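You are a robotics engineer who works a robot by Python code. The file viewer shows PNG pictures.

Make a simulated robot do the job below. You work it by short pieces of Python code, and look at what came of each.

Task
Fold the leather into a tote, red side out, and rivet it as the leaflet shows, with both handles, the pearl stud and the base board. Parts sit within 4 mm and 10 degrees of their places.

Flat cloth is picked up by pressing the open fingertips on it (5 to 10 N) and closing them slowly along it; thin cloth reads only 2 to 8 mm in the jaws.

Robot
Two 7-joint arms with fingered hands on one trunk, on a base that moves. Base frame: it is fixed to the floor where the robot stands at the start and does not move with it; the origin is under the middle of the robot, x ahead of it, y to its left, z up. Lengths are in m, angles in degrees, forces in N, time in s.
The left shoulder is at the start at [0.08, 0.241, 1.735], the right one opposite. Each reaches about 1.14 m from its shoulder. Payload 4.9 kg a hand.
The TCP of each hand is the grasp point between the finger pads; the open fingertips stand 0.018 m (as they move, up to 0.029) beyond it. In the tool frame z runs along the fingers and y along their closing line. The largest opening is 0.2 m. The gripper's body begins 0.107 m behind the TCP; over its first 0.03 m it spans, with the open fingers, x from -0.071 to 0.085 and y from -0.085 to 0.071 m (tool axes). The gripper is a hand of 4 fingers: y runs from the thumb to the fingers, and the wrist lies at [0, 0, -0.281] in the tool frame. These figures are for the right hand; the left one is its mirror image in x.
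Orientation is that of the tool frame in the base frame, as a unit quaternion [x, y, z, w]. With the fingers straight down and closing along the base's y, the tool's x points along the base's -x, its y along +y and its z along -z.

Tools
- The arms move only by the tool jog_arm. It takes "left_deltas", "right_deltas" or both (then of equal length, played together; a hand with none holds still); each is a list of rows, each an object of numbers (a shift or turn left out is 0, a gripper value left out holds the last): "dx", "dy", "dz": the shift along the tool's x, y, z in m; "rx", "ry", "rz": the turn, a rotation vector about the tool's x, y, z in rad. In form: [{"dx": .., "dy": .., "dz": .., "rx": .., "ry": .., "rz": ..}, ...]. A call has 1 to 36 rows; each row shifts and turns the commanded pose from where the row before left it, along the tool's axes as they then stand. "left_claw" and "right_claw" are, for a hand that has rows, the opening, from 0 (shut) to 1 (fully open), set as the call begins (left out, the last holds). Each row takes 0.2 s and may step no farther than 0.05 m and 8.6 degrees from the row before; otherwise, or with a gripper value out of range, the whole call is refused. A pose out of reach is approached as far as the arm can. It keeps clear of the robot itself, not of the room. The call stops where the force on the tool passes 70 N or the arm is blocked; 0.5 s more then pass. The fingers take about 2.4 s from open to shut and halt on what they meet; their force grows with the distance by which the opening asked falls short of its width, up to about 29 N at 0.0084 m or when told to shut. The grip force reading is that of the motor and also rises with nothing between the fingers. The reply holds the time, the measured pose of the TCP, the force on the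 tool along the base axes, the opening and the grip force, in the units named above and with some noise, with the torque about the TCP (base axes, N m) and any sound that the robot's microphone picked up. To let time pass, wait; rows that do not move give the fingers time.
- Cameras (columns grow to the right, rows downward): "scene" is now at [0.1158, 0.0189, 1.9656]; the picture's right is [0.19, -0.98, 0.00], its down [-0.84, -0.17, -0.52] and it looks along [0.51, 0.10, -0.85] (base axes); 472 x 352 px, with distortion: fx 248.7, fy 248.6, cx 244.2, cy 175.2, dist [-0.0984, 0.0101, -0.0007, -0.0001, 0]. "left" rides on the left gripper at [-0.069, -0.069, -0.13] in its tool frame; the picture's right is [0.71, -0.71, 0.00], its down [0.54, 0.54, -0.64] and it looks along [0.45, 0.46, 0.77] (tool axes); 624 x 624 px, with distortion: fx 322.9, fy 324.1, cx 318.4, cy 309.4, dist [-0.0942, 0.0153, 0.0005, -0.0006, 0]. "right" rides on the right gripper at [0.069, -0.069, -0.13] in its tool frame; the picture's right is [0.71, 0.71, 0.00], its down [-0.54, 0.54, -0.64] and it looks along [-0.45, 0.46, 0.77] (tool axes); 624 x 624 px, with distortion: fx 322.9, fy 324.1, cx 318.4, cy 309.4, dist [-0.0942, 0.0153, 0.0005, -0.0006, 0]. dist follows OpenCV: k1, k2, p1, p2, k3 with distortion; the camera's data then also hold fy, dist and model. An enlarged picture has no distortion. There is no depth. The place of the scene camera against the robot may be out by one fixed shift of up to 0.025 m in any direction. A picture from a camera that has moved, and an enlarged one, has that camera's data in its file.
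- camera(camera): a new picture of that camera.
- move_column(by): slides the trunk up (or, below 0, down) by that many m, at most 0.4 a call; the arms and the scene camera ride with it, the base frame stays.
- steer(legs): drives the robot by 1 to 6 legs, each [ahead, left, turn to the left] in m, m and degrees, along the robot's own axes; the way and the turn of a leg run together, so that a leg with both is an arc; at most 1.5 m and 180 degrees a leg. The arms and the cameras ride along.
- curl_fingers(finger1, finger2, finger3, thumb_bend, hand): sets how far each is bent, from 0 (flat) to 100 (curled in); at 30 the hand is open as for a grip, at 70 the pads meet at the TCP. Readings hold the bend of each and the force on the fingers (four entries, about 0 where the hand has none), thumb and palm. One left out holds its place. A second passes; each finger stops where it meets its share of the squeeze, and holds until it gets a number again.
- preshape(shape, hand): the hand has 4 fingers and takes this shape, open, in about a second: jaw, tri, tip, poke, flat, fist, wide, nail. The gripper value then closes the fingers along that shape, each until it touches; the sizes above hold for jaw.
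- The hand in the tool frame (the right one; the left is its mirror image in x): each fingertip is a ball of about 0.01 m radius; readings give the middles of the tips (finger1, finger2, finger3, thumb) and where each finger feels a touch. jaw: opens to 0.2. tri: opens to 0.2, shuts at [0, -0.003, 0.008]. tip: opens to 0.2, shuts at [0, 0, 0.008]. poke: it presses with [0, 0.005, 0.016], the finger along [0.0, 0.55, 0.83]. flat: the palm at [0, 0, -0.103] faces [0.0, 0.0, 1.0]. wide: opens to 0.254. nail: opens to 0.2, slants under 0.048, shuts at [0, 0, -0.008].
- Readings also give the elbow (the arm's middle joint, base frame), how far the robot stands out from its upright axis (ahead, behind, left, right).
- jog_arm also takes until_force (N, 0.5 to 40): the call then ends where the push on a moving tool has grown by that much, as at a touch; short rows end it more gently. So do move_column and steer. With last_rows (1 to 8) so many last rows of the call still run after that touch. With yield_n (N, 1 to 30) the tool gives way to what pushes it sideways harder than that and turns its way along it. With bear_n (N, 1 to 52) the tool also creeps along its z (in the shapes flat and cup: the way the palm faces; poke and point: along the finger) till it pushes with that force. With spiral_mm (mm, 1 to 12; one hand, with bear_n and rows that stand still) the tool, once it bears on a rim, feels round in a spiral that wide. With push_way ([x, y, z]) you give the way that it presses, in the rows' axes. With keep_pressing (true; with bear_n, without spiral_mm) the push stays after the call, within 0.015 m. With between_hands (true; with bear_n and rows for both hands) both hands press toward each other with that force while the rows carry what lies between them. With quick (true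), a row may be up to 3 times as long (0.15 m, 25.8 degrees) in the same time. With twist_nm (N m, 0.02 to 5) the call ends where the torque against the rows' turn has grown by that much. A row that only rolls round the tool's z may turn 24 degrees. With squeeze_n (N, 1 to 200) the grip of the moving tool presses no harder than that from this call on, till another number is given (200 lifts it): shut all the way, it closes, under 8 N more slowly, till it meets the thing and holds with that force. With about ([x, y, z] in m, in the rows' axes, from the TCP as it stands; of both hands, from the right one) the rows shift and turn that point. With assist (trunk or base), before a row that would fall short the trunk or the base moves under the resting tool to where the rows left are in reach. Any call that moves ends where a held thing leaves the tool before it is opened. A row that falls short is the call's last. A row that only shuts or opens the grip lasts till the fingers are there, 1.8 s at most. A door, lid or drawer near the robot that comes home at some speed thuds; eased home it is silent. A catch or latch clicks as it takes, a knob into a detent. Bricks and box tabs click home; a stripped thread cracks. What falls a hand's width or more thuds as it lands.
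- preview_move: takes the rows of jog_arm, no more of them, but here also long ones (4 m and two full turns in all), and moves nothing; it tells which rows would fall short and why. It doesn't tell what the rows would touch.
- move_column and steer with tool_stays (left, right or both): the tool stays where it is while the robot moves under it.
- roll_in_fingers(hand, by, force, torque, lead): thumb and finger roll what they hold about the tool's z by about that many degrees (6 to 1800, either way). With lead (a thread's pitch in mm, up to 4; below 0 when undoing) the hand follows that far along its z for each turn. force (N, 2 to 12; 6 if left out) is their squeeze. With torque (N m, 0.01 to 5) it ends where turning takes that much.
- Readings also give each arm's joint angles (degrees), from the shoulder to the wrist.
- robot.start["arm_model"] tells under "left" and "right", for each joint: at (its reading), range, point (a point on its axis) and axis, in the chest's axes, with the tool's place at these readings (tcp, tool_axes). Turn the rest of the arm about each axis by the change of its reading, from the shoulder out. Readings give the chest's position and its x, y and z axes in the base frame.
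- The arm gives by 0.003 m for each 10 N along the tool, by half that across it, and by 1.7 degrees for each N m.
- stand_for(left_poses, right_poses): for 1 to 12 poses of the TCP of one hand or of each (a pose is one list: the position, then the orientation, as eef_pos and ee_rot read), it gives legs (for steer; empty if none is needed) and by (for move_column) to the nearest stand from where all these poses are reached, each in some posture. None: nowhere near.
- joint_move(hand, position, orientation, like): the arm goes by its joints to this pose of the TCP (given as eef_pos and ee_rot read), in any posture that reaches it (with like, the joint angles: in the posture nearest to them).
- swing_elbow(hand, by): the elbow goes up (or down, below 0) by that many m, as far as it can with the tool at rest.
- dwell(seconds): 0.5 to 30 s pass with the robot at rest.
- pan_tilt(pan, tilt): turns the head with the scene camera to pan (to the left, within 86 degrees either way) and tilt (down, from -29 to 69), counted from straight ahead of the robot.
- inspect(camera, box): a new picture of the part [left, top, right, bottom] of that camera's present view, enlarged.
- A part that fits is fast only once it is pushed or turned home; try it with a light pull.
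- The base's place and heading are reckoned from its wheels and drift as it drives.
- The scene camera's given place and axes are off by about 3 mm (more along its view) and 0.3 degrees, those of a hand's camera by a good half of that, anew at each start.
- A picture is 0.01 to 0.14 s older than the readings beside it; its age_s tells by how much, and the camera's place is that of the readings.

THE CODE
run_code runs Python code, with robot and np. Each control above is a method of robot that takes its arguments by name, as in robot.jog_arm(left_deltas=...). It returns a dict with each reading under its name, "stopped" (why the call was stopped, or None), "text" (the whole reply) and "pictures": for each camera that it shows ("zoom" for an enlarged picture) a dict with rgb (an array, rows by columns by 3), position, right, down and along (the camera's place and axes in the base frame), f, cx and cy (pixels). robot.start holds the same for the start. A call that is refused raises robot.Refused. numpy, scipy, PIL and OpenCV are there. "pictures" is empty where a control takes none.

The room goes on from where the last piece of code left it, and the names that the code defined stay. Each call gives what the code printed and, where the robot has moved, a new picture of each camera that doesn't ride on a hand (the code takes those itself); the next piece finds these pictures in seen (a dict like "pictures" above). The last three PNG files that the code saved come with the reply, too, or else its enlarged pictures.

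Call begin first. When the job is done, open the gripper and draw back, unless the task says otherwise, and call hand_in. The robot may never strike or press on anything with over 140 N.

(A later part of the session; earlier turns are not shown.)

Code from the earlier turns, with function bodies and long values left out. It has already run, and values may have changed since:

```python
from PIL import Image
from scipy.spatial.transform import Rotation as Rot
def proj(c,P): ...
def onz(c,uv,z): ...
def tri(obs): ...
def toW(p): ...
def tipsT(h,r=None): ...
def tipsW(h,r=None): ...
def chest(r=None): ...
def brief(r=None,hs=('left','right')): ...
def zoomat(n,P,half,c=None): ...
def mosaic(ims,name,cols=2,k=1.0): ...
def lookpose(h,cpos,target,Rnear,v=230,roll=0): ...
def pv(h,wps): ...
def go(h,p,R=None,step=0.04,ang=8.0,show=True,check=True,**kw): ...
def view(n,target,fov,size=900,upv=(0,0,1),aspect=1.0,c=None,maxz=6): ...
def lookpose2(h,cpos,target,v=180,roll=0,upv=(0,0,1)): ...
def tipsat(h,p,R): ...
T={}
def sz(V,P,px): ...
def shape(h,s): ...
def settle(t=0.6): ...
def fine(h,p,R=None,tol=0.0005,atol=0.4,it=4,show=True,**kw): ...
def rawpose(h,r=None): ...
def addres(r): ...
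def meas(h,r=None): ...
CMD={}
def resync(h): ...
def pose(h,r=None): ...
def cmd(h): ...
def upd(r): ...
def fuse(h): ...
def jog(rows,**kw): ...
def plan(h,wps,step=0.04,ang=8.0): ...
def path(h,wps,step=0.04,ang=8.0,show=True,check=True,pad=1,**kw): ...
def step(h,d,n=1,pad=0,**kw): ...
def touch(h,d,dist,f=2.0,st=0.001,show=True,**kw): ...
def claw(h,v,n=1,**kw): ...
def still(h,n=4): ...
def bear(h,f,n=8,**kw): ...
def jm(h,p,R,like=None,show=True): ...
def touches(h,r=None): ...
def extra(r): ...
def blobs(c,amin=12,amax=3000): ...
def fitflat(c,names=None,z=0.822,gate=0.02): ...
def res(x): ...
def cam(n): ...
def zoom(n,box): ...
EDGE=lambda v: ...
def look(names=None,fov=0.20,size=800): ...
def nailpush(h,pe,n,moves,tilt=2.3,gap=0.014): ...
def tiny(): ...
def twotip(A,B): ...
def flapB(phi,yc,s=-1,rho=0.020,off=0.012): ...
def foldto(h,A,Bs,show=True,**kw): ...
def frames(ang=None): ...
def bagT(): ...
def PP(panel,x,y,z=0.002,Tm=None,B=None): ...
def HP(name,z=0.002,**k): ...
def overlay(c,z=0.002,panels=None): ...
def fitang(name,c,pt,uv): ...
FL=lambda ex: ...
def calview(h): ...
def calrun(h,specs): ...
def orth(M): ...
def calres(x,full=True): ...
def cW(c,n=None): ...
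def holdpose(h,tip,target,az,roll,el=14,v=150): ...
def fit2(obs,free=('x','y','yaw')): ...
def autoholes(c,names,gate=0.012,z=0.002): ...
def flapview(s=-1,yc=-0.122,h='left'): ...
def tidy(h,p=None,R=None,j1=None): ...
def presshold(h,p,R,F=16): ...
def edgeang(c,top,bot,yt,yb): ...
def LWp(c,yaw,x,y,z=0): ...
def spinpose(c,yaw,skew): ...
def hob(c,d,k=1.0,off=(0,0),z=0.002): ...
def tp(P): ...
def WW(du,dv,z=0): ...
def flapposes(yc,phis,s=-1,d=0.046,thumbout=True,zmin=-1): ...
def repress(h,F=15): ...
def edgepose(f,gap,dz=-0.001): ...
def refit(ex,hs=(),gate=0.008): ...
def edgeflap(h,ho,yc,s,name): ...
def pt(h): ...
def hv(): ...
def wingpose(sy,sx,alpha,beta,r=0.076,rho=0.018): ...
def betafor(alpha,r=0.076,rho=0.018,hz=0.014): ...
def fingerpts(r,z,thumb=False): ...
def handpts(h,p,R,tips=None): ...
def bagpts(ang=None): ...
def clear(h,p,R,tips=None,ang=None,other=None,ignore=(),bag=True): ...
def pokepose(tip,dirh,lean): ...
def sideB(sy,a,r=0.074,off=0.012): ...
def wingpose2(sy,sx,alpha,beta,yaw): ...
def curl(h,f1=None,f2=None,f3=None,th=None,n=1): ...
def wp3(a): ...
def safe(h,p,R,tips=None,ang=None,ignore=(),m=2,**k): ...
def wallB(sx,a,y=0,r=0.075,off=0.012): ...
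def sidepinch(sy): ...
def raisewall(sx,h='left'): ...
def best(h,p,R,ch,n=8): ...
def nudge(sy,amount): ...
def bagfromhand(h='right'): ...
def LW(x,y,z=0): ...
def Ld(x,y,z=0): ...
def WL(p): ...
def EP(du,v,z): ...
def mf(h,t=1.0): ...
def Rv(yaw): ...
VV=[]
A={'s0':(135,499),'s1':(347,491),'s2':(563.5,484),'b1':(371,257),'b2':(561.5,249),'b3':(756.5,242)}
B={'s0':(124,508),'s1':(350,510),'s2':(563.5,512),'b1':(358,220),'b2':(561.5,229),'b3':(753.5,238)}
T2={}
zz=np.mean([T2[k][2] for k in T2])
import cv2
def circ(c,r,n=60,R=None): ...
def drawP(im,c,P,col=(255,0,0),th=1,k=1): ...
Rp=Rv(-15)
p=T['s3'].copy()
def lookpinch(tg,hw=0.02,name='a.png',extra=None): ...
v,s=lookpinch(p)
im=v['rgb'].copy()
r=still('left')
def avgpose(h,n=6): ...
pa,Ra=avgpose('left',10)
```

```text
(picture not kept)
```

```python
import dis,io,contextlib
def mini(f):
    out=[]
    for i in dis.get_instructions(f):
        if i.opname in('RESUME','PUSH_NULL','CACHE','COPY','POP_TOP','SWAP','KW_NAMES','PRECALL','TO_BOOL','NOT_TAKEN'): continue
        out.append((i.argrepr or i.opname) if i.opname.startswith(('LOAD','BINARY_OP','COMPARE')) else i.opname.replace('POP_JUMP_IF','J').lower()+(':'+i.argrepr if i.argrepr else ''))
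    return ' '.join(out).replace(' + NULL|self','').replace(' + NULL','').replace('NULL + ','')
for n in ['fuse','jog','settle','still','cmd','mf','step']: print(n,':',mini(globals()[n]),'\n')
print(CMD)
tiny()
```

```text
fuse : meas h call unpack_sequence store_fast_store_fast:p, R store_fast:s CMD h binary_subscr store_fast:c np linalg norm force h call call store_fast:F F 2.2 bool(>) j_false:to L1 return_const:None np linalg norm p, c 0 binary_subscr - call 0.005 bool(>) j_false:to L2 print '  [resync' h np round p, c 0 binary_subscr - 1000 * 1 call ']' call resync h call return_value c 2 binary_subscr c 2 binary_subscr s 1.3 * 2 ** + / store_fast_load_fast:k, c 0 binary_subscr k, p c 0 binary_subscr - * + c 0 store_subscr Rot from_rotvec R, c 1 binary_subscr inv call * as_rotvec call k * call c 1 binary_subscr * c 1 store_subscr c 2 binary_subscr 1 k - *= store_subscr return_const:None 

jog : upd robot jog_arm () build_map rows items call get_iter h v build_map get_iter for_iter:to L2 unpack_sequence store_fast_store_fast:h, v h '_deltas' + v map_add jump_backward:to L1 end_for store_fast:v store_fast:h dict_merge kw dict_merge call_function_ex call store_fast:r rows items call get_iter extended_arg for_iter:to L14 unpack_sequence store_fast_store_fast:h, rw r 'stopped' binary_subscr j_true:to L4 'bear_n' kw contains_op j_true:to L4 'yield_n' kw contains_op j_true:to L4 'about' kw contains_op j_false:to L6 resync h call force h call store_fast:F np linalg norm F call 2.2 bool(>) j_false:to L5 CMD h binary_subscr 1 binary_subscr store_fast:R CMD h binary_subscr 0 binary_subscr R apply R inv call apply F call np array build_list (0.00015, 0.00015, 0.0003) list_extend call * call - CMD h binary_subscr 0 store_subscr jump_backward:to L3 CMD h binary_subscr store_fast:c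 0 store_fast:L 0 store_fast:A rw get_iter for_iter:to L12 store_fast:w np array ('dx', 'dy', 'dz') get_iter k build_list get_iter for_iter:to L9 store_fast_load_fast:k, w get k 0 call list_append jump_backward:to L8 end_for store_fast:k call store_fast:d np array ('rx', 'ry', 'rz') get_iter k build_list get_iter for_iter:to L11 store_fast_load_fast:k, w get k 0 call list_append jump_backward:to L10 end_for store_fast:k call store_fast:a c 0 binary_subscr c 1 binary_subscr apply d call + c 0 store_subscr c 1 binary_subscr Rot from_rotvec a call * c 1 store_subscr L np linalg norm d call += store_fast_load_fast:L, A np linalg norm a call += store_fast:A jump_backward:to L7 end_for L, A + 0 bool(>) j_true:to L13 extended_arg jump_backward:to L3 c 2 binary_subscr 0.004 L * 0.001 A * + 2 ** 2.5e-09 + += store_subscr fuse h call extended_arg jump_backward:to L3 end_for r return_value store_fast:v store_fast:h reraise store_fast:k reraise store_fast:k reraise 

settle : upd robot dwell t ('seconds',) call_kw call return_value 

still : jog h build_map build_list n * build_map call return_value 

cmd : CMD h binary_subscr 0 binary_subscr copy call CMD h binary_subscr 1 binary_subscr build_tuple return_value 

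mf : settle t call store_fast:r toW r, h '_mean force' + binary_subscr call return_value 

step : cmd h call unpack_sequence store_fast_store_fast:p, R R inv call apply np array d float call n / call store_fast:dl 'claw' kw contains_op j_false:to L1 kw pop 'claw' call kw, h '_claw' + store_subscr jog h dict float dl 0 binary_subscr call float dl 1 binary_subscr call float dl 2 binary_subscr call ('dx', 'dy', 'dz') call_kw build_list n * build_map build_list pad * + build_map build_tuple build_map kw dict_merge call_function_ex return_value 

{'left': [array([0.8307, 0.1261, 0.8567]), Rotation.from_matrix(array([[ 0.2589,  0.9659, -0.0008],
                            [ 0.9659, -0.2589,  0.0017],
                            [ 0.0014, -0.0012, -1.    ]])), np.float64(2.1022283465524144e-07)], 'right': [array([ 0.5282, -0.2395,  0.8579]), Rotation.from_matrix(array([[-0.0149, -0.0019,  0.9999],
                            [ 0.9999, -0.0008,  0.0149],
                            [ 0.0008,  1.    ,  0.0019]])), np.float64(6.201095690497651e-08)]}
at 1947 s; pictures: tiny.png
```

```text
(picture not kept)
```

```python
LAST=None
def ff(h,r): return np.array(r[h+'_finger forces'])
def probe(h,d,dist,st=0.0005,thr=0.6,pr=True,**kw):
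    d=np.array(d,float); d/=np.linalg.norm(d); r=still(h,2); f0=ff(h,r); F0=toW(r[h+'_mean force'])
    for i in range(int(round(dist/st))):
        r=step(h,d*st,1,3,**kw); f=ff(h,r); F=toW(r[h+'_mean force'])-F0
        if pr: print(np.round(cmd(h)[0],4),'F',np.round(F,2),'ff',f,r.get(h+'_touch',''))
        if np.abs(f-f0).sum()>thr or -F@d>max(2*thr,1.2): return r
    return None
go('left',(0.8305,0.1422,0.862),Rp,show=False)
claw('left',0.0,3,squeeze_n=5); r=still('left',3); print(tipsT('left'),r['left_gripper_width'],ff('left',r))
claw('left',0.02,3); r=still('left',3); print(tipsT('left'),r['left_gripper_width'],ff('left',r))
go('left',(0.8305,0.1422,0.848),Rp,step=0.007,show=False)
r=probe('left',(0,0,-1),0.008,thr=1.0)
print(tipsT('left'))
v,s=lookpinch(np.array([0.8305,0.1422,0.842]),0.025); mosaic([v['rgb'],s['rgb']],'a.png',2,1)
```

```text
[[-0.1226  0.0002  0.0026]
 [-0.0006  0.0083 -0.0076]
 [ 0.122  -0.0003  0.0025]
 [ 0.0006 -0.0071 -0.0071]] 0.0 [0. 0. 0. 0. 0. 0.]
[[-0.1463  0.0005 -0.0132]
 [-0.0003  0.0109 -0.0074]
 [ 0.1447  0.0001 -0.0134]
 [ 0.0001 -0.0113 -0.0083]] 0.0041 [0.  0.  0.1 0.  0.  0. ]
[0.8307 0.142  0.8479] F [-0.16 -0.02  0.19] ff [0.1 0.  0.  0.  0.1 0. ] 
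[0.8307 0.1419 0.8473] F [-0.54  0.5  -0.17] ff [0.  0.  0.1 0.  0.  0. ] 
[0.8307 0.1419 0.8468] F [-0.33  0.19  0.27] ff [0. 0. 0. 0. 0. 0.] 
[0.8307 0.1419 0.8463] F [0.26 0.14 0.27] ff [0.  0.  0.  0.1 0.1 0.1] 
[0.8307 0.142  0.8459] F [ 0.11 -0.05 -0.24] ff [0.  0.  0.  0.  0.  0.1] 
[0.8307 0.142  0.8454] F [-0.07  0.14 -0.2 ] ff [0.  0.  0.  0.1 0.  0. ] 
[0.8307 0.1421 0.8449] F [-0.24  0.47  0.1 ] ff [0.  0.  0.  0.1 0.1 0. ] 
[0.8308 0.1421 0.8445] F [ 0.    0.36 -0.27] ff [0.1 0.1 0.  0.1 0.  0.1] 
[0.8308 0.1421 0.8439] F [-0.16 -0.05 -0.13] ff [0.1 0.1 0.  0.  0.  0. ] 
[0.8308 0.142  0.8433] F [0.07 0.29 0.04] ff [0.  0.  0.  0.  0.  0.1] 
[0.8308 0.142  0.8428] F [-0.26  0.19 -0.03] ff [0.  0.  0.  0.1 0.  0.1] 
[0.8309 0.142  0.8424] F [-0.08  0.09  0.35] ff [0.1 0.  0.1 0.  0.  0. ] 
[0.8309 0.142  0.8418] F [-0.31  0.12 -0.19] ff [0.  0.  0.1 0.1 0.  0. ] 
[0.8309 0.142  0.8414] F [-0.07  0.39 -0.06] ff [0.1 0.  0.  0.  0.1 0. ] 
[0.8309 0.1419 0.8408] F [-0.07 -0.    0.51] ff [0.  0.1 0.  0.  0.1 0.1] 
[0.8309 0.1419 0.8403] F [ 0.05 -0.05  0.28] ff [0.  0.2 0.  0.  0.1 0. ] 
[[-0.1463  0.0005 -0.0132]
 [-0.0003  0.0109 -0.0074]
 [ 0.1447  0.0001 -0.0134]
 [ 0.0001 -0.0113 -0.0083]]
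at 1968 s; pictures: scene, a.png
```

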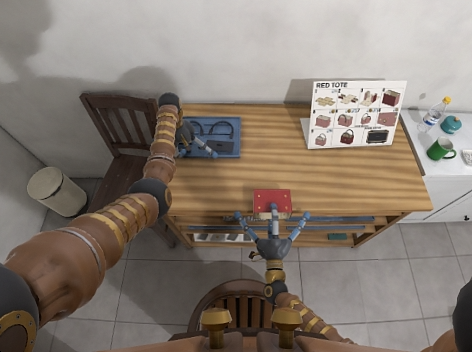

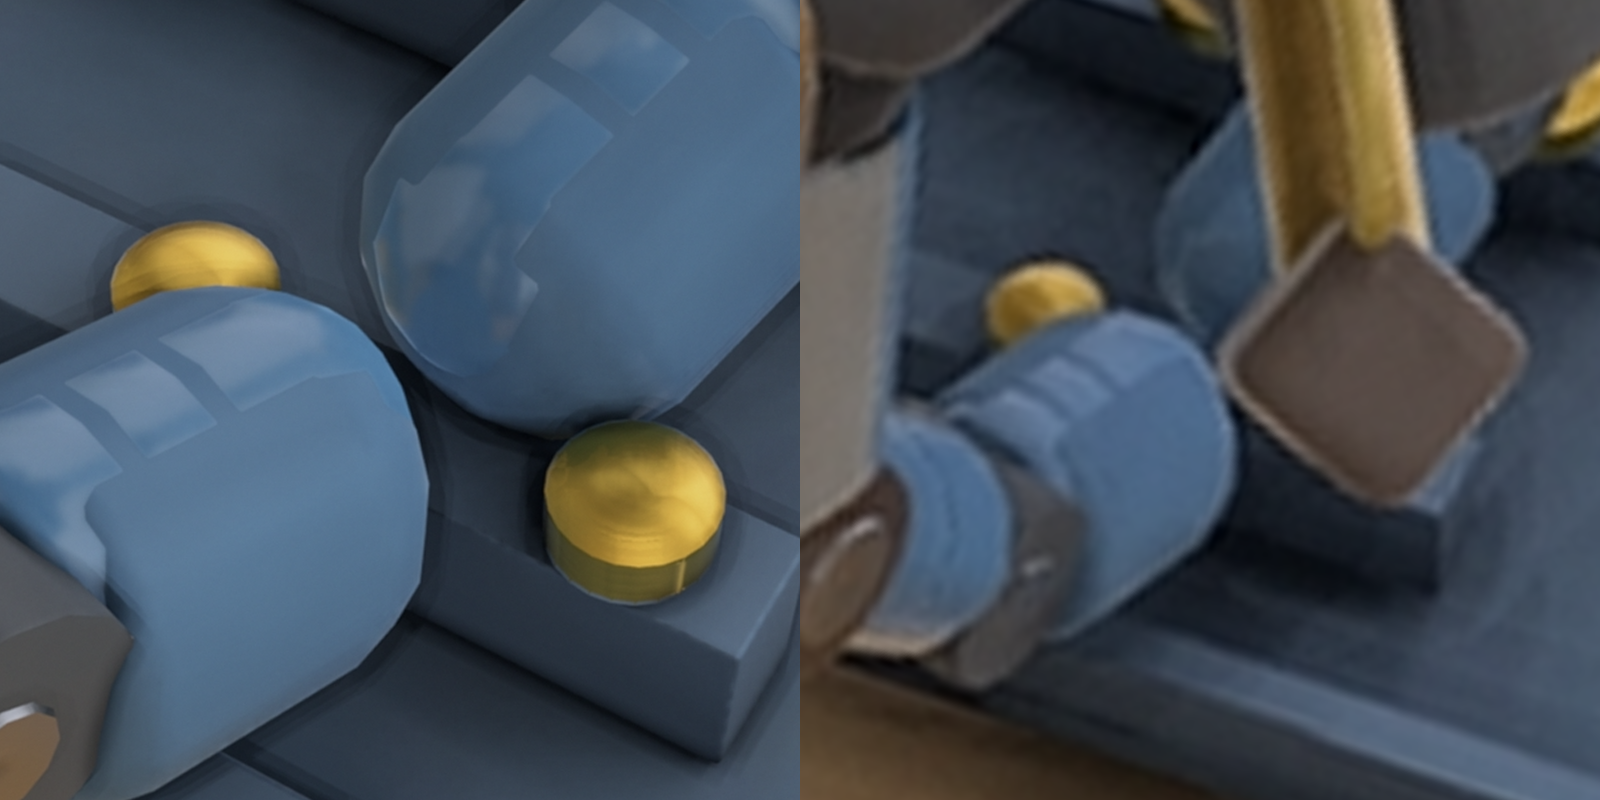

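```python
r=probe('left',(0,0,-1),0.004,thr=1.2)
print(tipsT('left'))
v,s=lookpinch(T['s3']-[0,0,0.002],0.015); V3=v
im=v['rgb'].copy(); drawP(im,v,circ(T['s3'],0.0055));drawP(im,v,circ(T['s3']-[0,0,0.004],0.0055),(0,255,0))
mosaic([im,s['rgb']],'a.png',2,1)
```

```text
[0.8309 0.1419 0.8398] F [-0.18 -0.21  1.95] ff [0.  0.8 0.1 0.  1.8 0. ] [None, [-0.0026, 0.0047, 0.0004], None, [0.0044, -0.0045, 0.0014]]
[[-0.1463  0.0005 -0.0132]
 [-0.0003  0.0109 -0.0074]
 [ 0.1447  0.0001 -0.0134]
 [-0.0002 -0.0104 -0.0073]]
at 1969 s; pictures: scene, a.png
```

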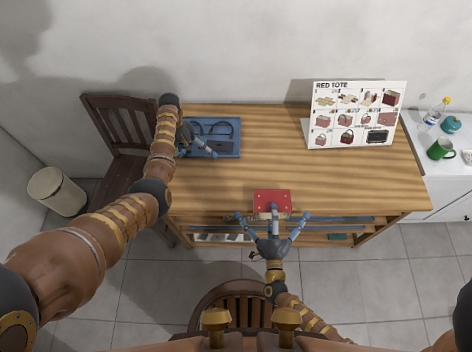

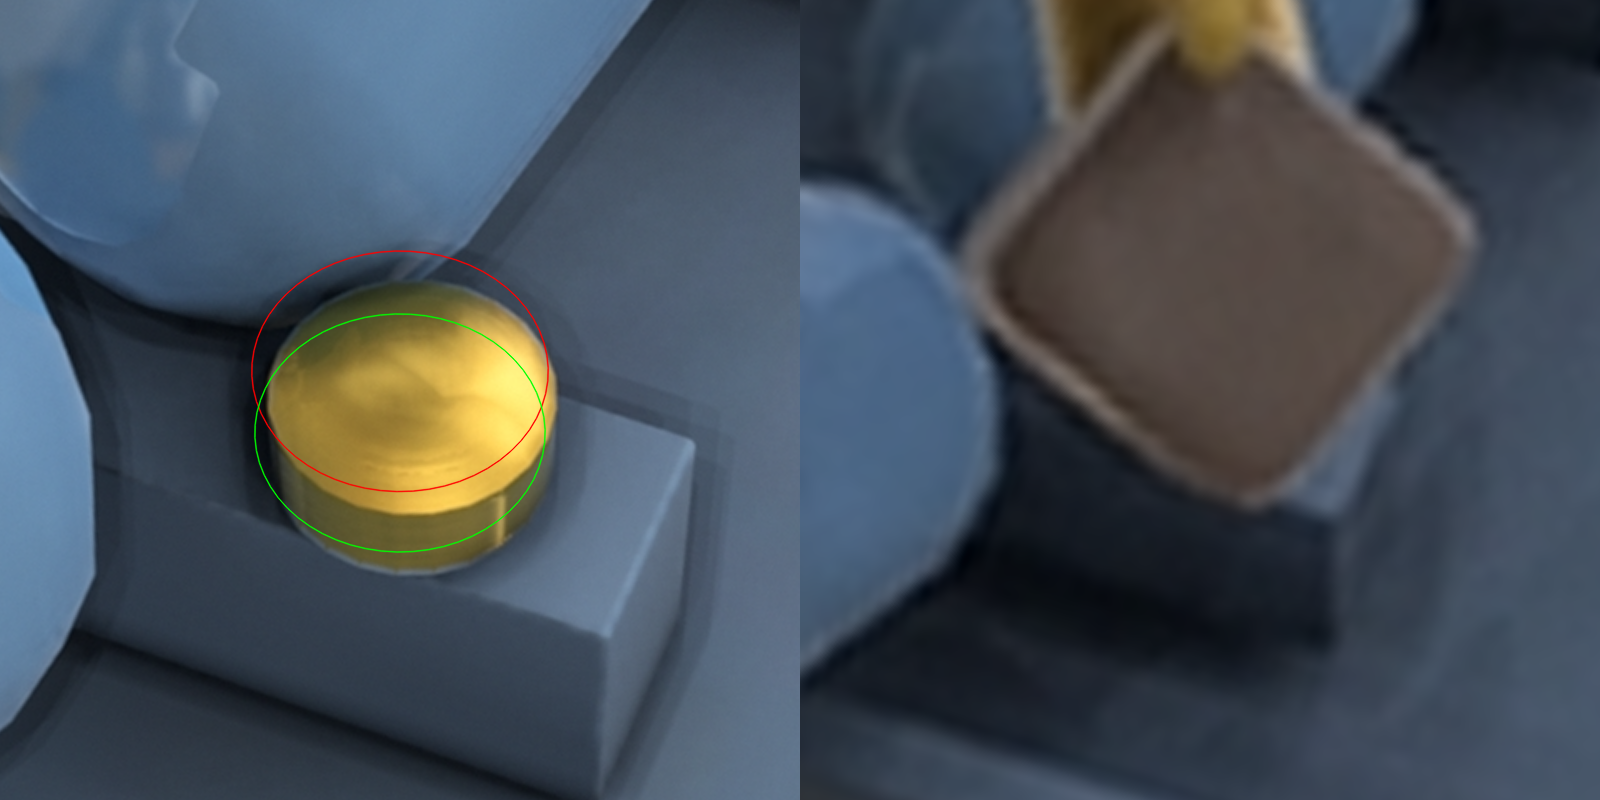

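```python
for k in T2: T[k]=T2[k].copy(); T[k][2]=0.8440
print('rivet centre by this view at z=.844', onz(V3,(412,397),0.844))
go('left',(0.8305,0.1422,0.856),Rp,step=0.008,show=False)
claw('left',0.085,3)
go('left',(0.8305,0.1262,0.856),Rp,step=0.008,show=False)
go('left',(0.8305,0.1262,0.8410),Rp,step=0.005,show=False)
def rep(h,r=None):
    r=r or still(h,3)
    print('p',np.round(cmd(h)[0],4),'w',r[h+'_gripper_width'],'gf',r[h+'_gripper_force'],'ff',ff(h,r),'F',np.round(toW(r.get(h+'_mean force',r[h+'_ft_force'])),2),'touch',r.get(h+'_touch'), 'snd' , [l for l in r['text'].split('\n') if 'sound' in l.lower() or 'click' in l.lower() or 'thud' in l.lower()]); print('    tips',np.round(tipsT(h,r),4).tolist())
    return r
rep('left')
for w in [0.013,0.0098,0.0066]:
    claw('left',w/0.2,3,squeeze_n=5); r=rep('left')
    if ff('left',r)[1]>2: break
v,s=lookpinch(T['s3']-[0,0,0.002],0.02); mosaic([v['rgb'],s['rgb']],'a.png',2,1)
```

```text
rivet centre by this view at z=.844 [0.8307 0.1259 0.844 ]
p [0.8306 0.1262 0.841 ] w 0.0164 gf 0.1 ff [0. 0. 0. 0. 0. 0.] F [ 0.29 -0.12 -0.04] touch None snd []
    tips [[-0.1463, 0.0005, -0.0132], [-0.0001, 0.0185, -0.0077], [0.1447, 0.0001, -0.0134], [0.0001, -0.0188, -0.0078]]
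p [0.8306 0.1262 0.841 ] w 0.013 gf 0.0 ff [0.1 0.  0.  0.  0.  0. ] F [ 0.1  -0.1   0.28] touch None snd []
    tips [[-0.145, -0.0008, -0.0132], [0.0004, 0.016, -0.0081], [0.145, 0.0001, -0.0115], [0.0005, -0.0169, -0.0074]]
p [0.8306 0.1262 0.841 ] w 0.0099 gf 0.1 ff [0.  0.4 0.  0.  0.  0.1] F [0.08 0.09 0.45] touch [None, [-0.0057, 0.0088, 0.0017], None, None] snd []
    tips [[-0.1456, 0.0, -0.0137], [0.0001, 0.0148, -0.0091], [0.1466, -0.0007, -0.0127], [0.0001, -0.0144, -0.0078]]
p [0.8306 0.1262 0.841 ] w 0.0075 gf 3.7 ff [1.3 2.4 1.8 0.1 1.5 0. ] F [-0.12  0.1   4.25] touch [[-0.127, 0.0049, 0.0054], [-0.0001, 0.0049, -0.0019], [0.1285, 0.0004, 0.0065], [-0.0002, -0.0062, -0.0001]] snd []
    tips [[-0.1277, -0.0009, 0.0005], [0.0, 0.012, -0.0089], [0.1294, 0.0005, -0.0021], [0.0, -0.0125, -0.0086]]
at 1980 s; pictures: scene, a.png
```

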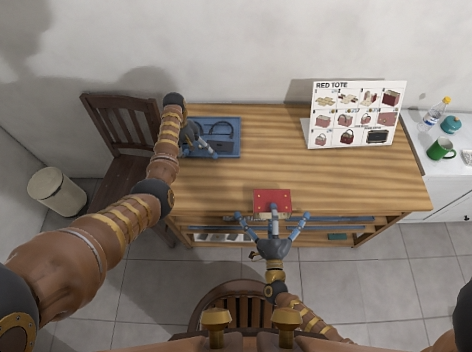

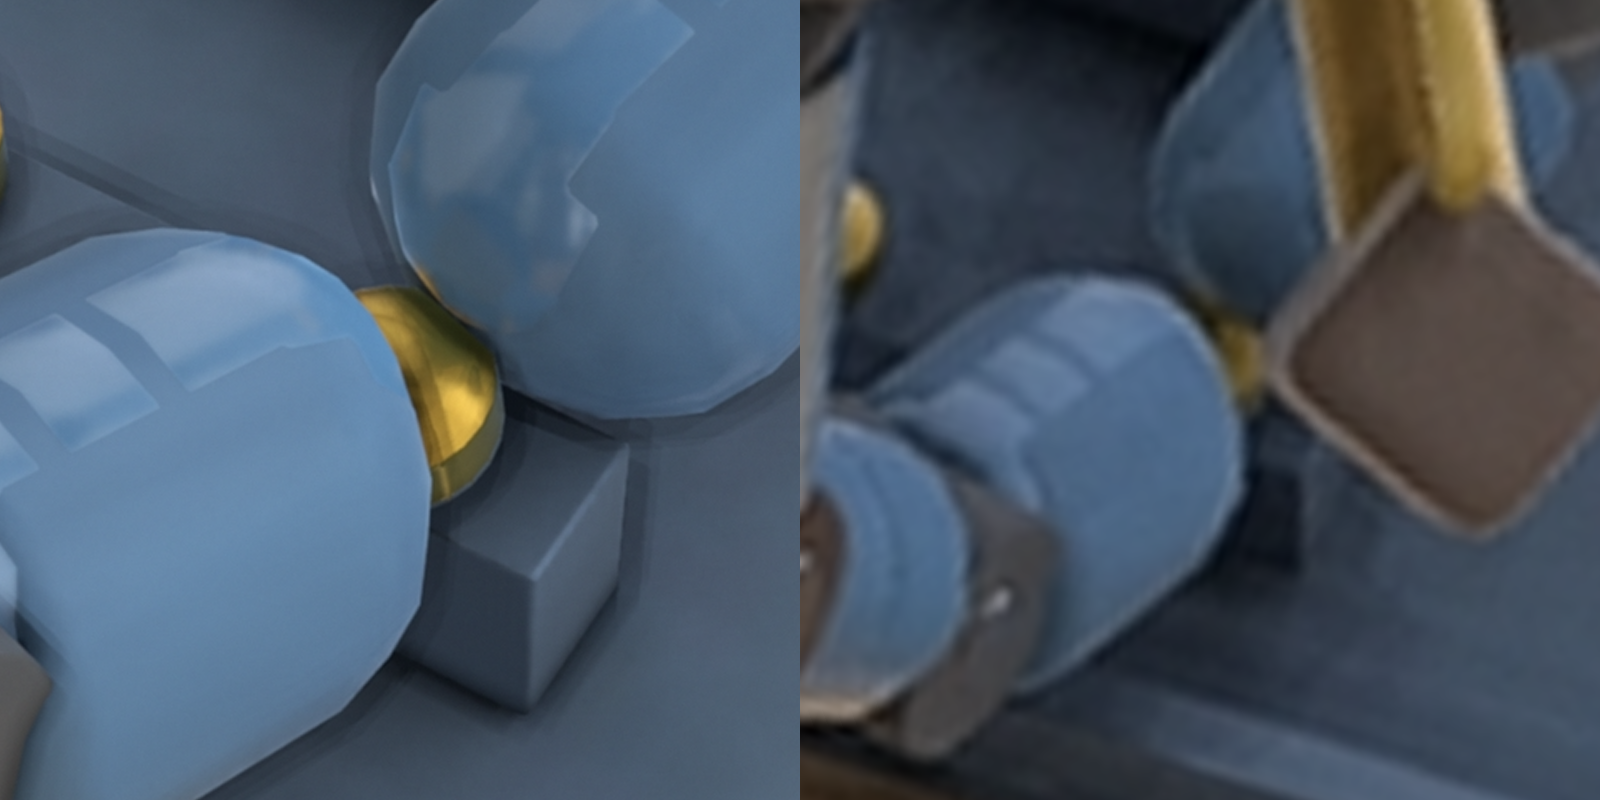

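```python
claw('left',0.09,3); rep('left')
Rp=Rv(-22)
go('left',(0.8306,0.1261,0.8410),Rp,show=False)
go('left',(0.8306,0.1261,0.8375),Rp,step=0.002,show=False); rep('left')
for w in [0.0135,0.0100]:
    claw('left',w/0.2,3,squeeze_n=5); r=rep('left')
    if ff('left',r)[1]>2: break
v,s=lookpinch(T['s3']-[0,0,0.002],0.02); mosaic([v['rgb'],s['rgb']],'a.png',2,1)
```

```text
p [0.8306 0.1262 0.841 ] w 0.0168 gf 0.1 ff [1.5 0.  3.1 0.  0.  0. ] F [-0.64  0.05  3.19] touch [[-0.1271, 0.0051, 0.0058], None, [0.1297, 0.0002, 0.0084], None] snd []
    tips [[-0.1274, -0.0021, 0.0003], [-0.0006, 0.017, -0.0081], [0.1298, 0.0004, 0.0001], [-0.0001, -0.0169, -0.0083]]
p [0.8306 0.1261 0.8375] w 0.0168 gf 0.1 ff [0.  0.  4.5 0.1 0.  0. ] F [-0.35 -1.03  4.6 ] touch [None, None, [0.1303, -0.0008, 0.0072], None] snd []
    tips [[-0.1274, -0.0021, 0.0003], [-0.0006, 0.017, -0.0081], [0.1304, -0.0002, -0.0017], [-0.0001, -0.0169, -0.0083]]
p [0.8306 0.1261 0.8375] w 0.0131 gf 0.0 ff [0.  0.  0.  0.1 0.1 0. ] F [-0.27  0.27  0.45] touch None snd []
    tips [[-0.1458, 0.0001, -0.0129], [0.0, 0.0176, -0.0063], [0.146, 0.0003, -0.0142], [0.0, -0.016, -0.0079]]
p [0.8306 0.1261 0.8375] w 0.0103 gf 0.0 ff [0.1 0.9 0.  0.  0.  0.1] F [ 0.8  -0.04  0.19] touch [None, [-0.0048, 0.0089, 0.0013], None, None] snd []
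    tips [[-0.1461, 0.0002, -0.0133], [0.0, 0.0154, -0.0076], [0.1454, 0.0006, -0.012], [0.0002, -0.0155, -0.008]]
at 1990 s; pictures: scene, a.png
```

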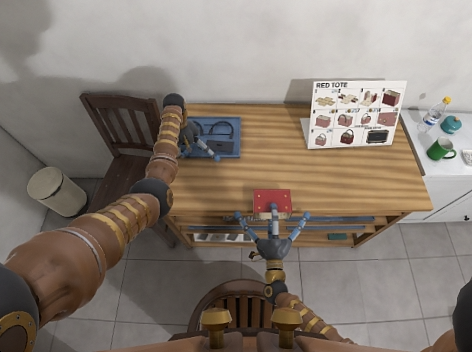

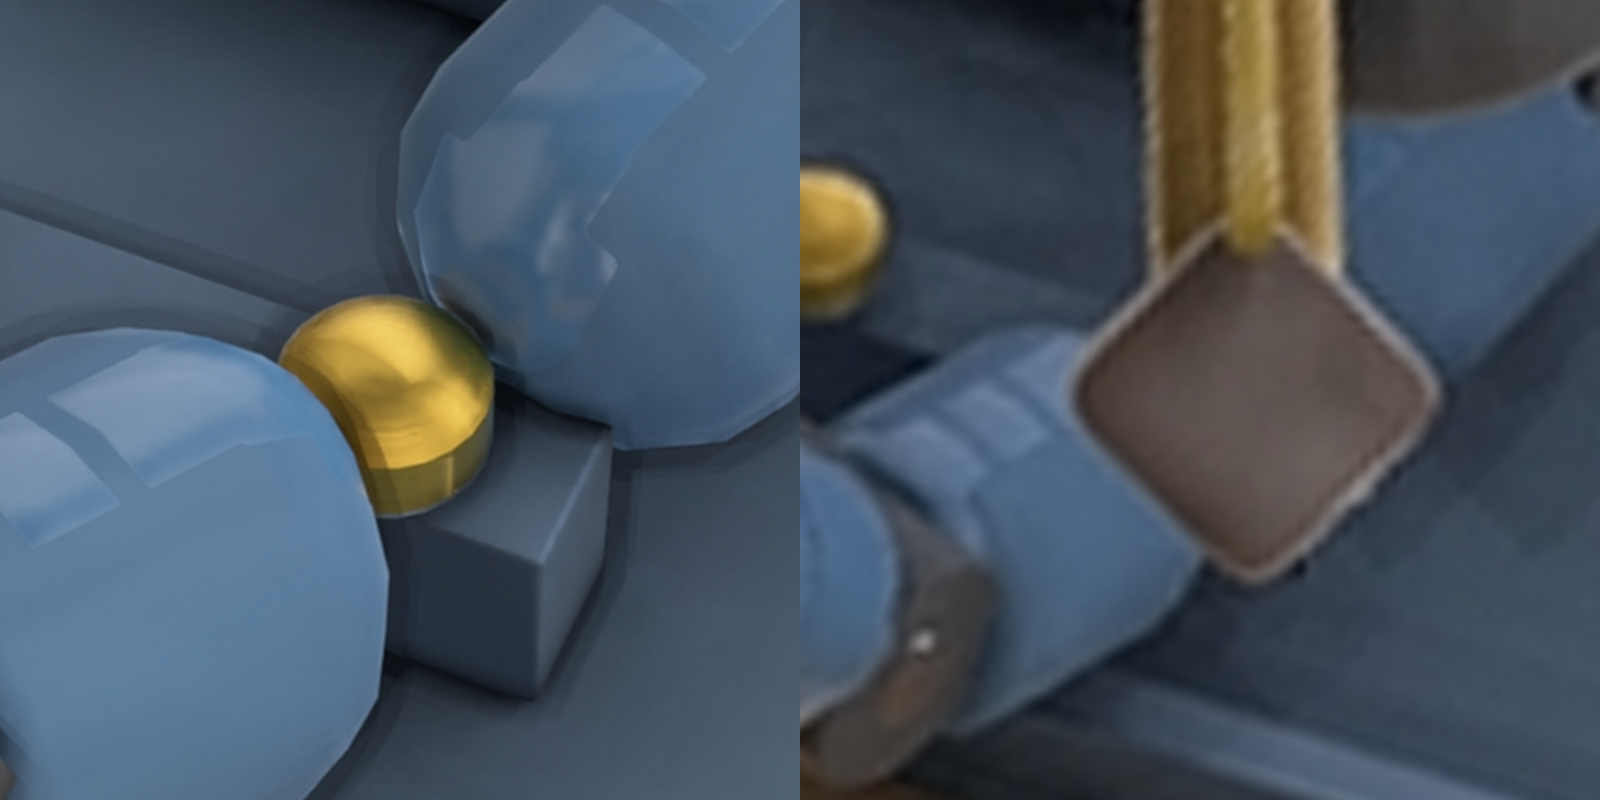

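```python
jog({'left':[{'dy':0.0007},{},{}]}); rep('left')
claw('left',0.0068/0.2,3,squeeze_n=5); r=rep('left')
v,s=lookpinch(T['s3']-[0,0,0.002],0.02); mosaic([v['rgb'],s['rgb']],'a.png',2,1)
```

```text
p [0.8312 0.1259 0.8375] w 0.0108 gf 0.0 ff [0.  1.5 0.  0.  0.  0. ] F [ 1.2  -0.18 -0.14] touch [None, [-0.0049, 0.0086, 0.001], None, None] snd []
    tips [[-0.1461, 0.0002, -0.0133], [0.0, 0.0154, -0.0076], [0.1454, 0.0006, -0.012], [0.0002, -0.0155, -0.008]]
p [0.8312 0.1259 0.8375] w 0.0079 gf 5.0 ff [0.1 3.7 3.9 0.  3.7 0.1] F [0.61 0.18 2.24] touch [None, [-0.0046, 0.0075, 0.0004], [0.1323, 0.0003, 0.0043], [0.0057, -0.0068, -0.0008]] snd []
    tips [[-0.123, 0.0004, 0.0035], [-0.0002, 0.014, -0.0083], [0.1322, -0.0001, -0.0026], [-0.0002, -0.014, -0.008]]
at 1993 s; pictures: scene, a.png
```

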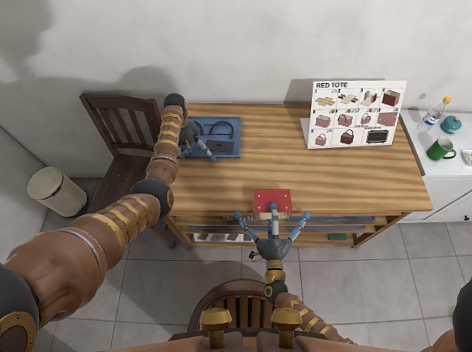

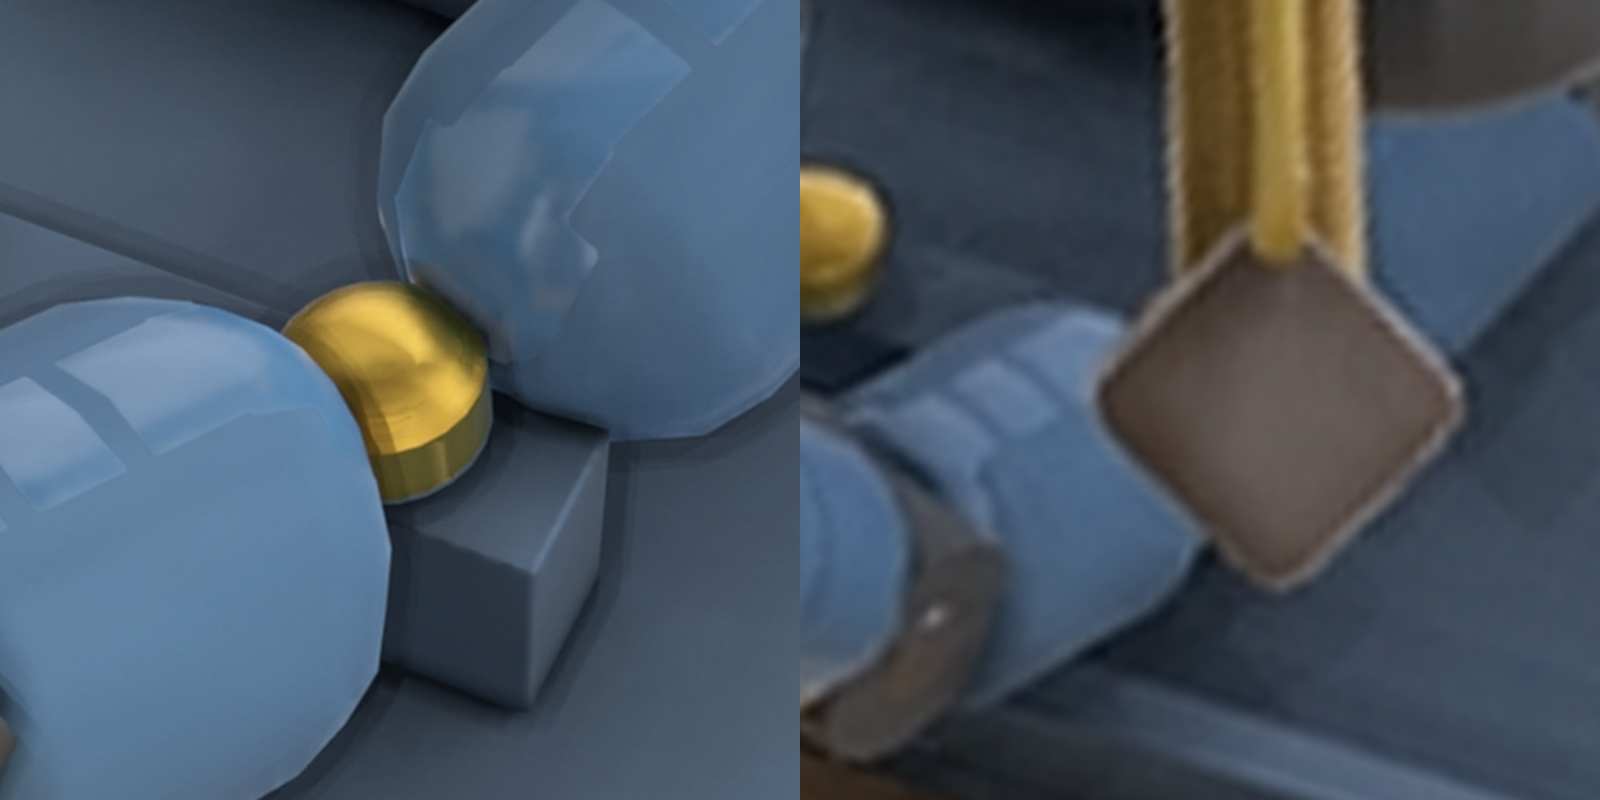

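```python
def toolview(h,hw=0.018,size=800,pt_=(0,0,-0.003)):
    p,R=pose(h); return view(h,p+R.apply(pt_),hw,size,upv=R.apply((0,0,-1)))
ims=[]
for i in range(2):
    step('left',(0,0,0.002),2,2); rep('left'); ims.append(toolview('left')['rgb'])
mosaic(ims,'a.png',2,1)
```

```text
p [0.8312 0.1259 0.8395] w 0.0065 gf 1.5 ff [0.1 2.6 1.6 0.  2.7 0. ] F [0.97 0.21 3.11] touch [None, [-0.0044, 0.0073, 0.001], [0.1298, -0.0004, 0.0071], [-0.0002, -0.004, -0.002]] snd []
    tips [[-0.1281, 0.001, 0.0], [0.0001, 0.0127, -0.0075], [0.1306, 0.0001, -0.0008], [0.0004, -0.0112, -0.0089]]
p [0.8306 0.1261 0.8416] w 0.0068 gf 0.1 ff [0.  0.  0.  0.  0.1 0. ] F [ 1.76 -0.12  0.62] touch None snd []
    tips [[-0.1458, 0.0003, -0.0126], [-0.0006, 0.0129, -0.0083], [0.139, 0.0, -0.0066], [-0.0003, -0.0124, -0.0084]]
at 1998 s; pictures: scene, a.png
```

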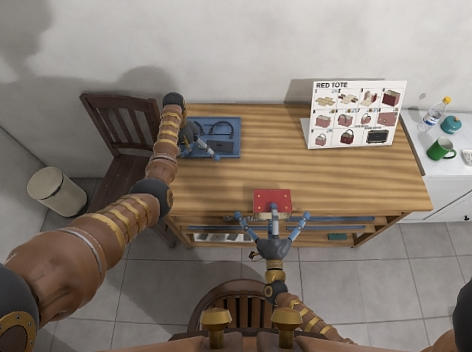

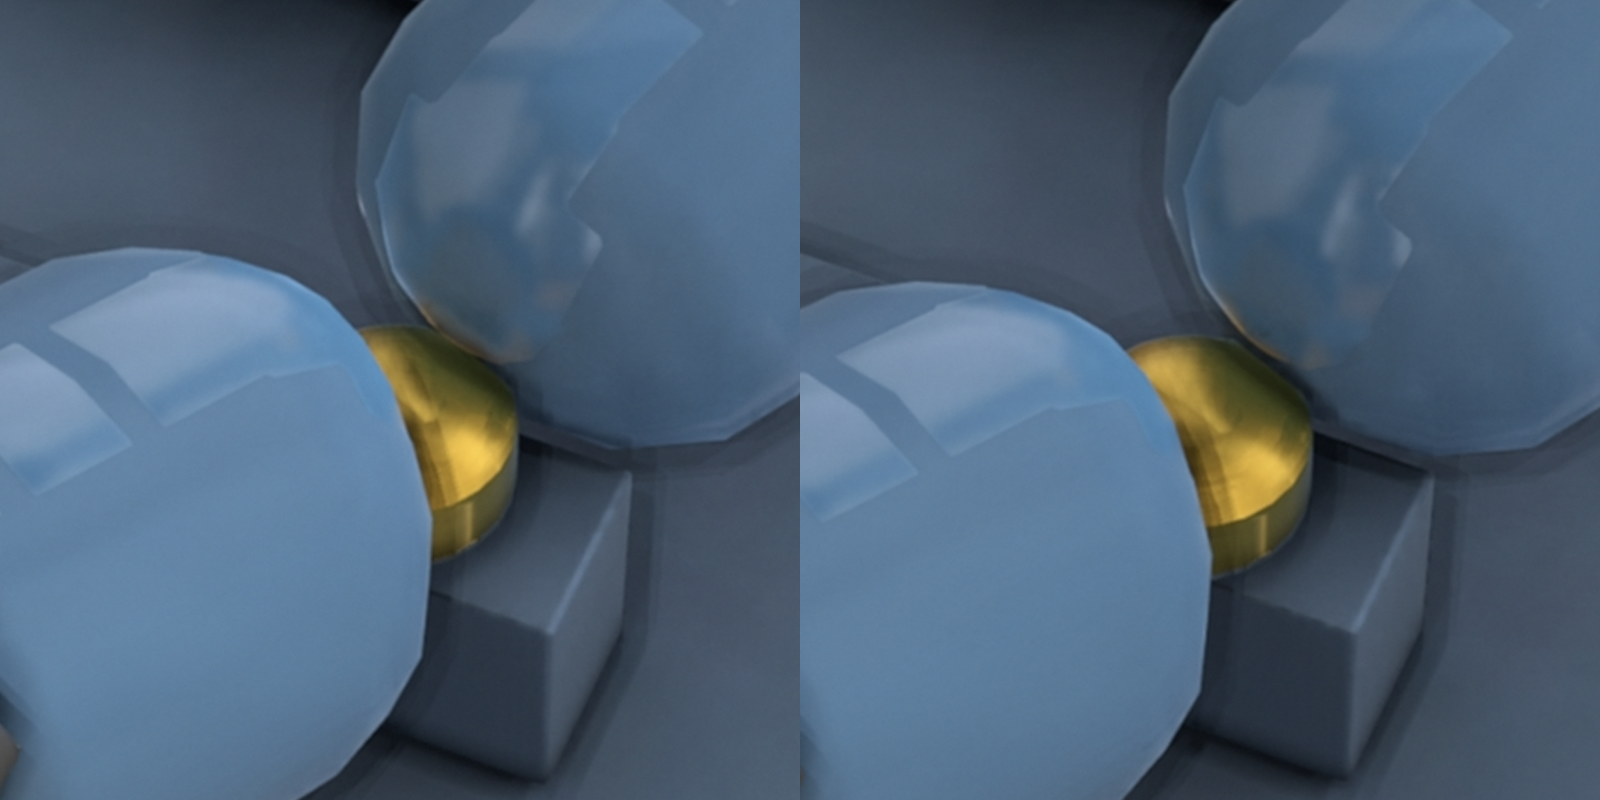

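```python
claw('left',0.09,3); claw('left',0.075,3); rep('left')
Rp=Rv(-7)
go('left',(0.8306,0.1261,0.8430),Rp,show=False)
go('left',(0.8306,0.1261,0.8380),Rp,step=0.002,show=False); rep('left')
ims=[toolview('left')['rgb']]
claw('left',0.0,3,squeeze_n=5); rep('left'); ims.append(toolview('left')['rgb'])
for i in range(2):
    step('left',(0,0,0.002),4,2); rep('left'); ims.append(toolview('left')['rgb'])
mosaic(ims,'a.png',2,0.7)
```

```text
p [0.8306 0.1261 0.8416] w 0.015 gf 0.0 ff [0.  0.1 0.  0.  0.  0. ] F [ 0.03 -0.12  0.22] touch None snd []
    tips [[-0.1444, -0.0002, -0.0111], [-0.0003, 0.0167, -0.0082], [0.1459, 0.0005, -0.0134], [0.0001, -0.0164, -0.0084]]
p [0.8306 0.1261 0.838 ] w 0.0137 gf 0.1 ff [0.  4.4 0.  0.  0.  0. ] F [-0.17  0.01  4.29] touch [None, [0.0009, 0.0432, -0.0061], None, None] snd []
    tips [[-0.1444, -0.0002, -0.0111], [-0.0003, 0.0167, -0.0082], [0.1459, 0.0005, -0.0134], [0.0001, -0.0164, -0.0084]]
p [0.8306 0.1261 0.838 ] w 0.0053 gf 5.3 ff [0.4 4.9 2.7 0.  5.7 0. ] F [-1.02  1.05  5.49] touch [[-0.1229, -0.0073, 0.0054], [0.0001, 0.0054, -0.0029], [0.1258, 0.0004, 0.0056], [0.0009, -0.0063, -0.002]] snd []
    tips [[-0.1223, 0.0001, 0.003], [-0.0001, 0.011, -0.0077], [0.13, 0.0, -0.001], [-0.0001, -0.0136, -0.0085]]
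p [0.8306 0.1261 0.84  ] w 0.0049 gf 4.9 ff [0.2 4.3 2.9 0.1 3.9 0.1] F [0.19 1.22 3.72] touch [None, [-0.0004, 0.0064, -0.002], [0.1264, -0.0003, 0.0069], [-0.0003, -0.0049, 0.0002]] snd []
    tips [[-0.1223, 0.0001, 0.003], [-0.0001, 0.011, -0.0077], [0.1289, -0.0003, -0.0003], [0.0004, -0.0117, -0.0084]]
p [0.8306 0.1261 0.842 ] w 0.0043 gf 5.4 ff [0.1 4.2 3.  0.  3.9 0. ] F [0.28 1.42 2.41] touch [None, [-0.0015, 0.0062, -0.0006], [0.1261, 0.0, 0.009], [-0.0002, -0.0054, 0.0014]] snd []
    tips [[-0.1223, 0.0001, 0.003], [0.0, 0.0119, -0.0073], [0.1269, 0.0004, 0.0003], [0.0004, -0.0117, -0.0084]]
at 2010 s; pictures: scene, a.png
```

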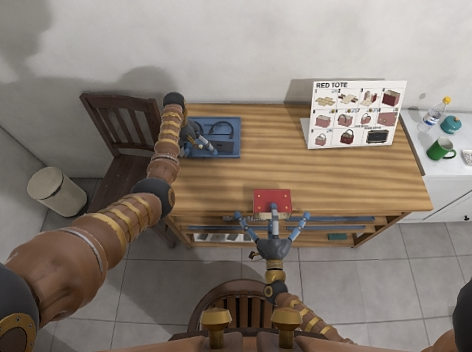

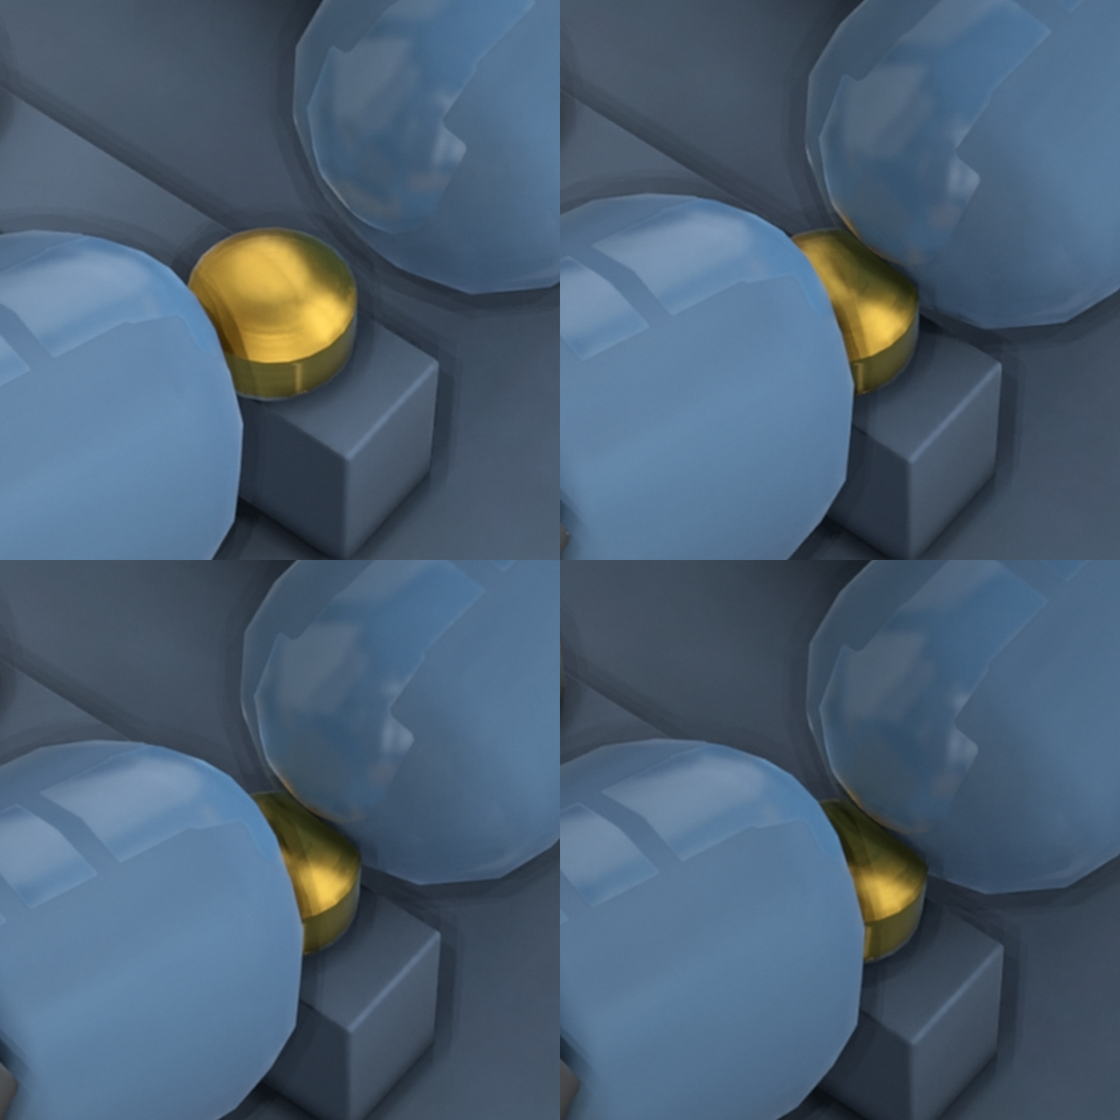

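```python
print(mini(curl))
r=robot.curl_fingers(hand='left',finger1=10,finger3=10); upd(r)
print(r['left_bend']); rep('left'); ims=[toolview('left')['rgb']]
step('left',(0,0,0.002),4,2); rep('left'); ims.append(toolview('left')['rgb'])
mosaic(ims,'a.png',2,0.8)
```

```text
'finger1' f1 build_tuple 'finger2' f2 build_tuple 'finger3' f3 build_tuple 'thumb_bend' th build_tuple build_tuple get_iter k x build_map get_iter for_iter:to L3 unpack_sequence store_fast_store_fast:k, x x j_not_none:to L2 jump_backward:to L1 k float x call map_add jump_backward:to L1 end_for store_fast:kw store_fast:k store_fast:x range n call get_iter for_iter:to L5 store_fast:i upd robot curl_fingers () 'hand' h build_map kw dict_merge call_function_ex call store_fast:r jump_backward:to L4 end_for r return_value store_fast:x store_fast:k reraise
[21.0, 74.0, 15.0, 64.0]
p [0.8306 0.1261 0.842 ] w 0.1103 gf 4.4 ff [0.  5.  0.  0.  3.9 0.1] F [ 0.16 -0.27  1.39] touch [None, [-0.0012, 0.0057, 0.0001], None, [-0.0001, -0.0049, 0.0]] snd []
    tips [[-0.1239, -0.0003, 0.0006], [-0.0001, 0.0133, -0.0081], [0.1326, -0.0004, -0.0028], [0.0004, -0.0117, -0.0084]]
p [0.8305 0.126  0.8436] w 0.1103 gf 3.6 ff [0.  3.5 0.  0.1 3.4 0.1] F [ 0.18 -0.16  0.02] touch [None, [-0.001, 0.0065, -0.0012], None, [-0.0001, -0.0053, -0.0002]] snd []
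    tips [[-0.1239, -0.0003, 0.0006], [0.0006, 0.0113, -0.0067], [0.1326, -0.0004, -0.0028], [0.0, -0.0111, -0.0078]]
at 2014 s; pictures: scene, a.png
```

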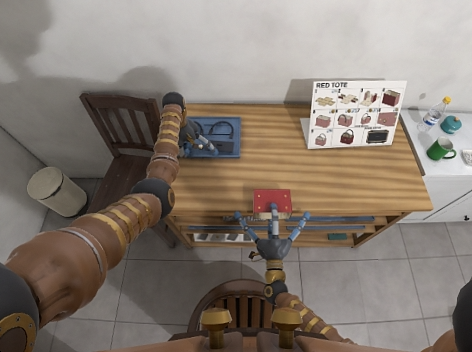

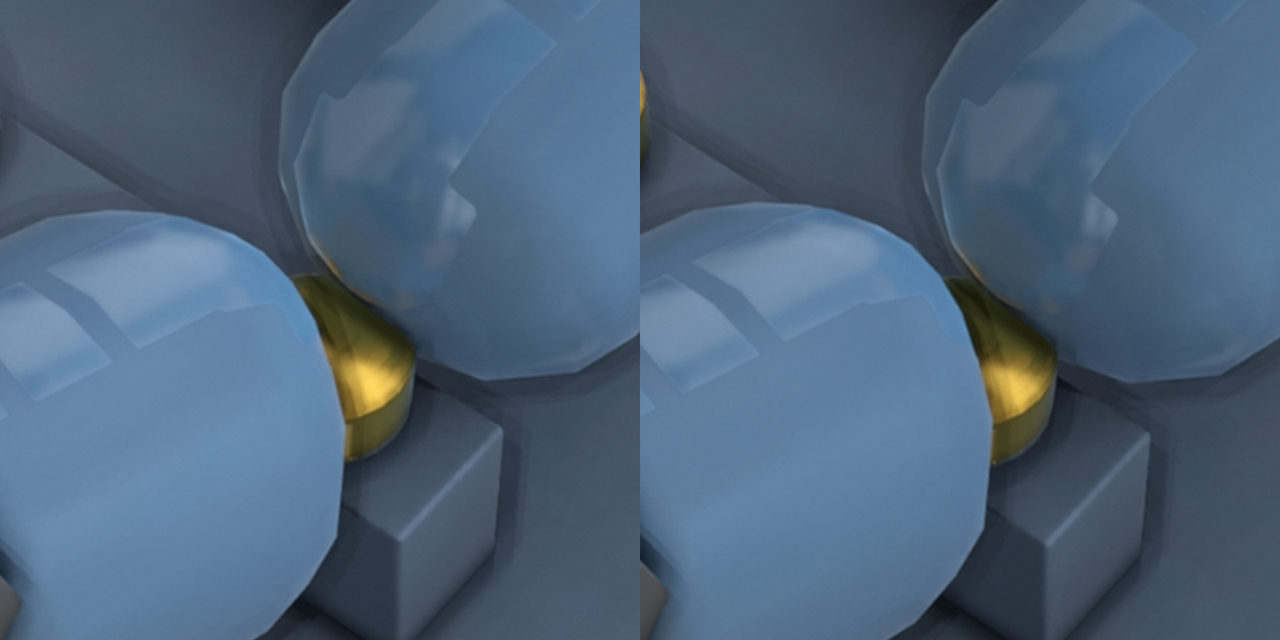

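```python
ims=[]
for i in range(2):
    step('left',(0,0,0.0015),3,2); rep('left'); ims.append(toolview('left')['rgb'])
mosaic(ims,'a.png',2,0.8)
```

```text
p [0.8305 0.1259 0.8449] w 0.1103 gf 3.4 ff [0.1 3.4 0.1 0.1 3.4 0. ] F [0.43 0.01 0.2 ] touch [None, [-0.0015, 0.0052, -0.0001], None, [0.0, -0.0054, 0.0]] snd []
    tips [[-0.1239, -0.0003, 0.0006], [0.0006, 0.0113, -0.0067], [0.1326, -0.0004, -0.0028], [0.0, -0.0111, -0.0078]]
p [0.8305 0.1259 0.8465] w 0.1103 gf 3.7 ff [0.  3.4 0.1 0.  3.3 0. ] F [-0.05 -0.24  0.21] touch [None, [-0.001, 0.0071, 0.0], None, [-0.0001, -0.0054, 0.0001]] snd []
    tips [[-0.1239, -0.0003, 0.0006], [0.0006, 0.0113, -0.0067], [0.1326, -0.0004, -0.0028], [0.0, -0.0111, -0.0078]]
at 2018 s; pictures: scene, a.png
```

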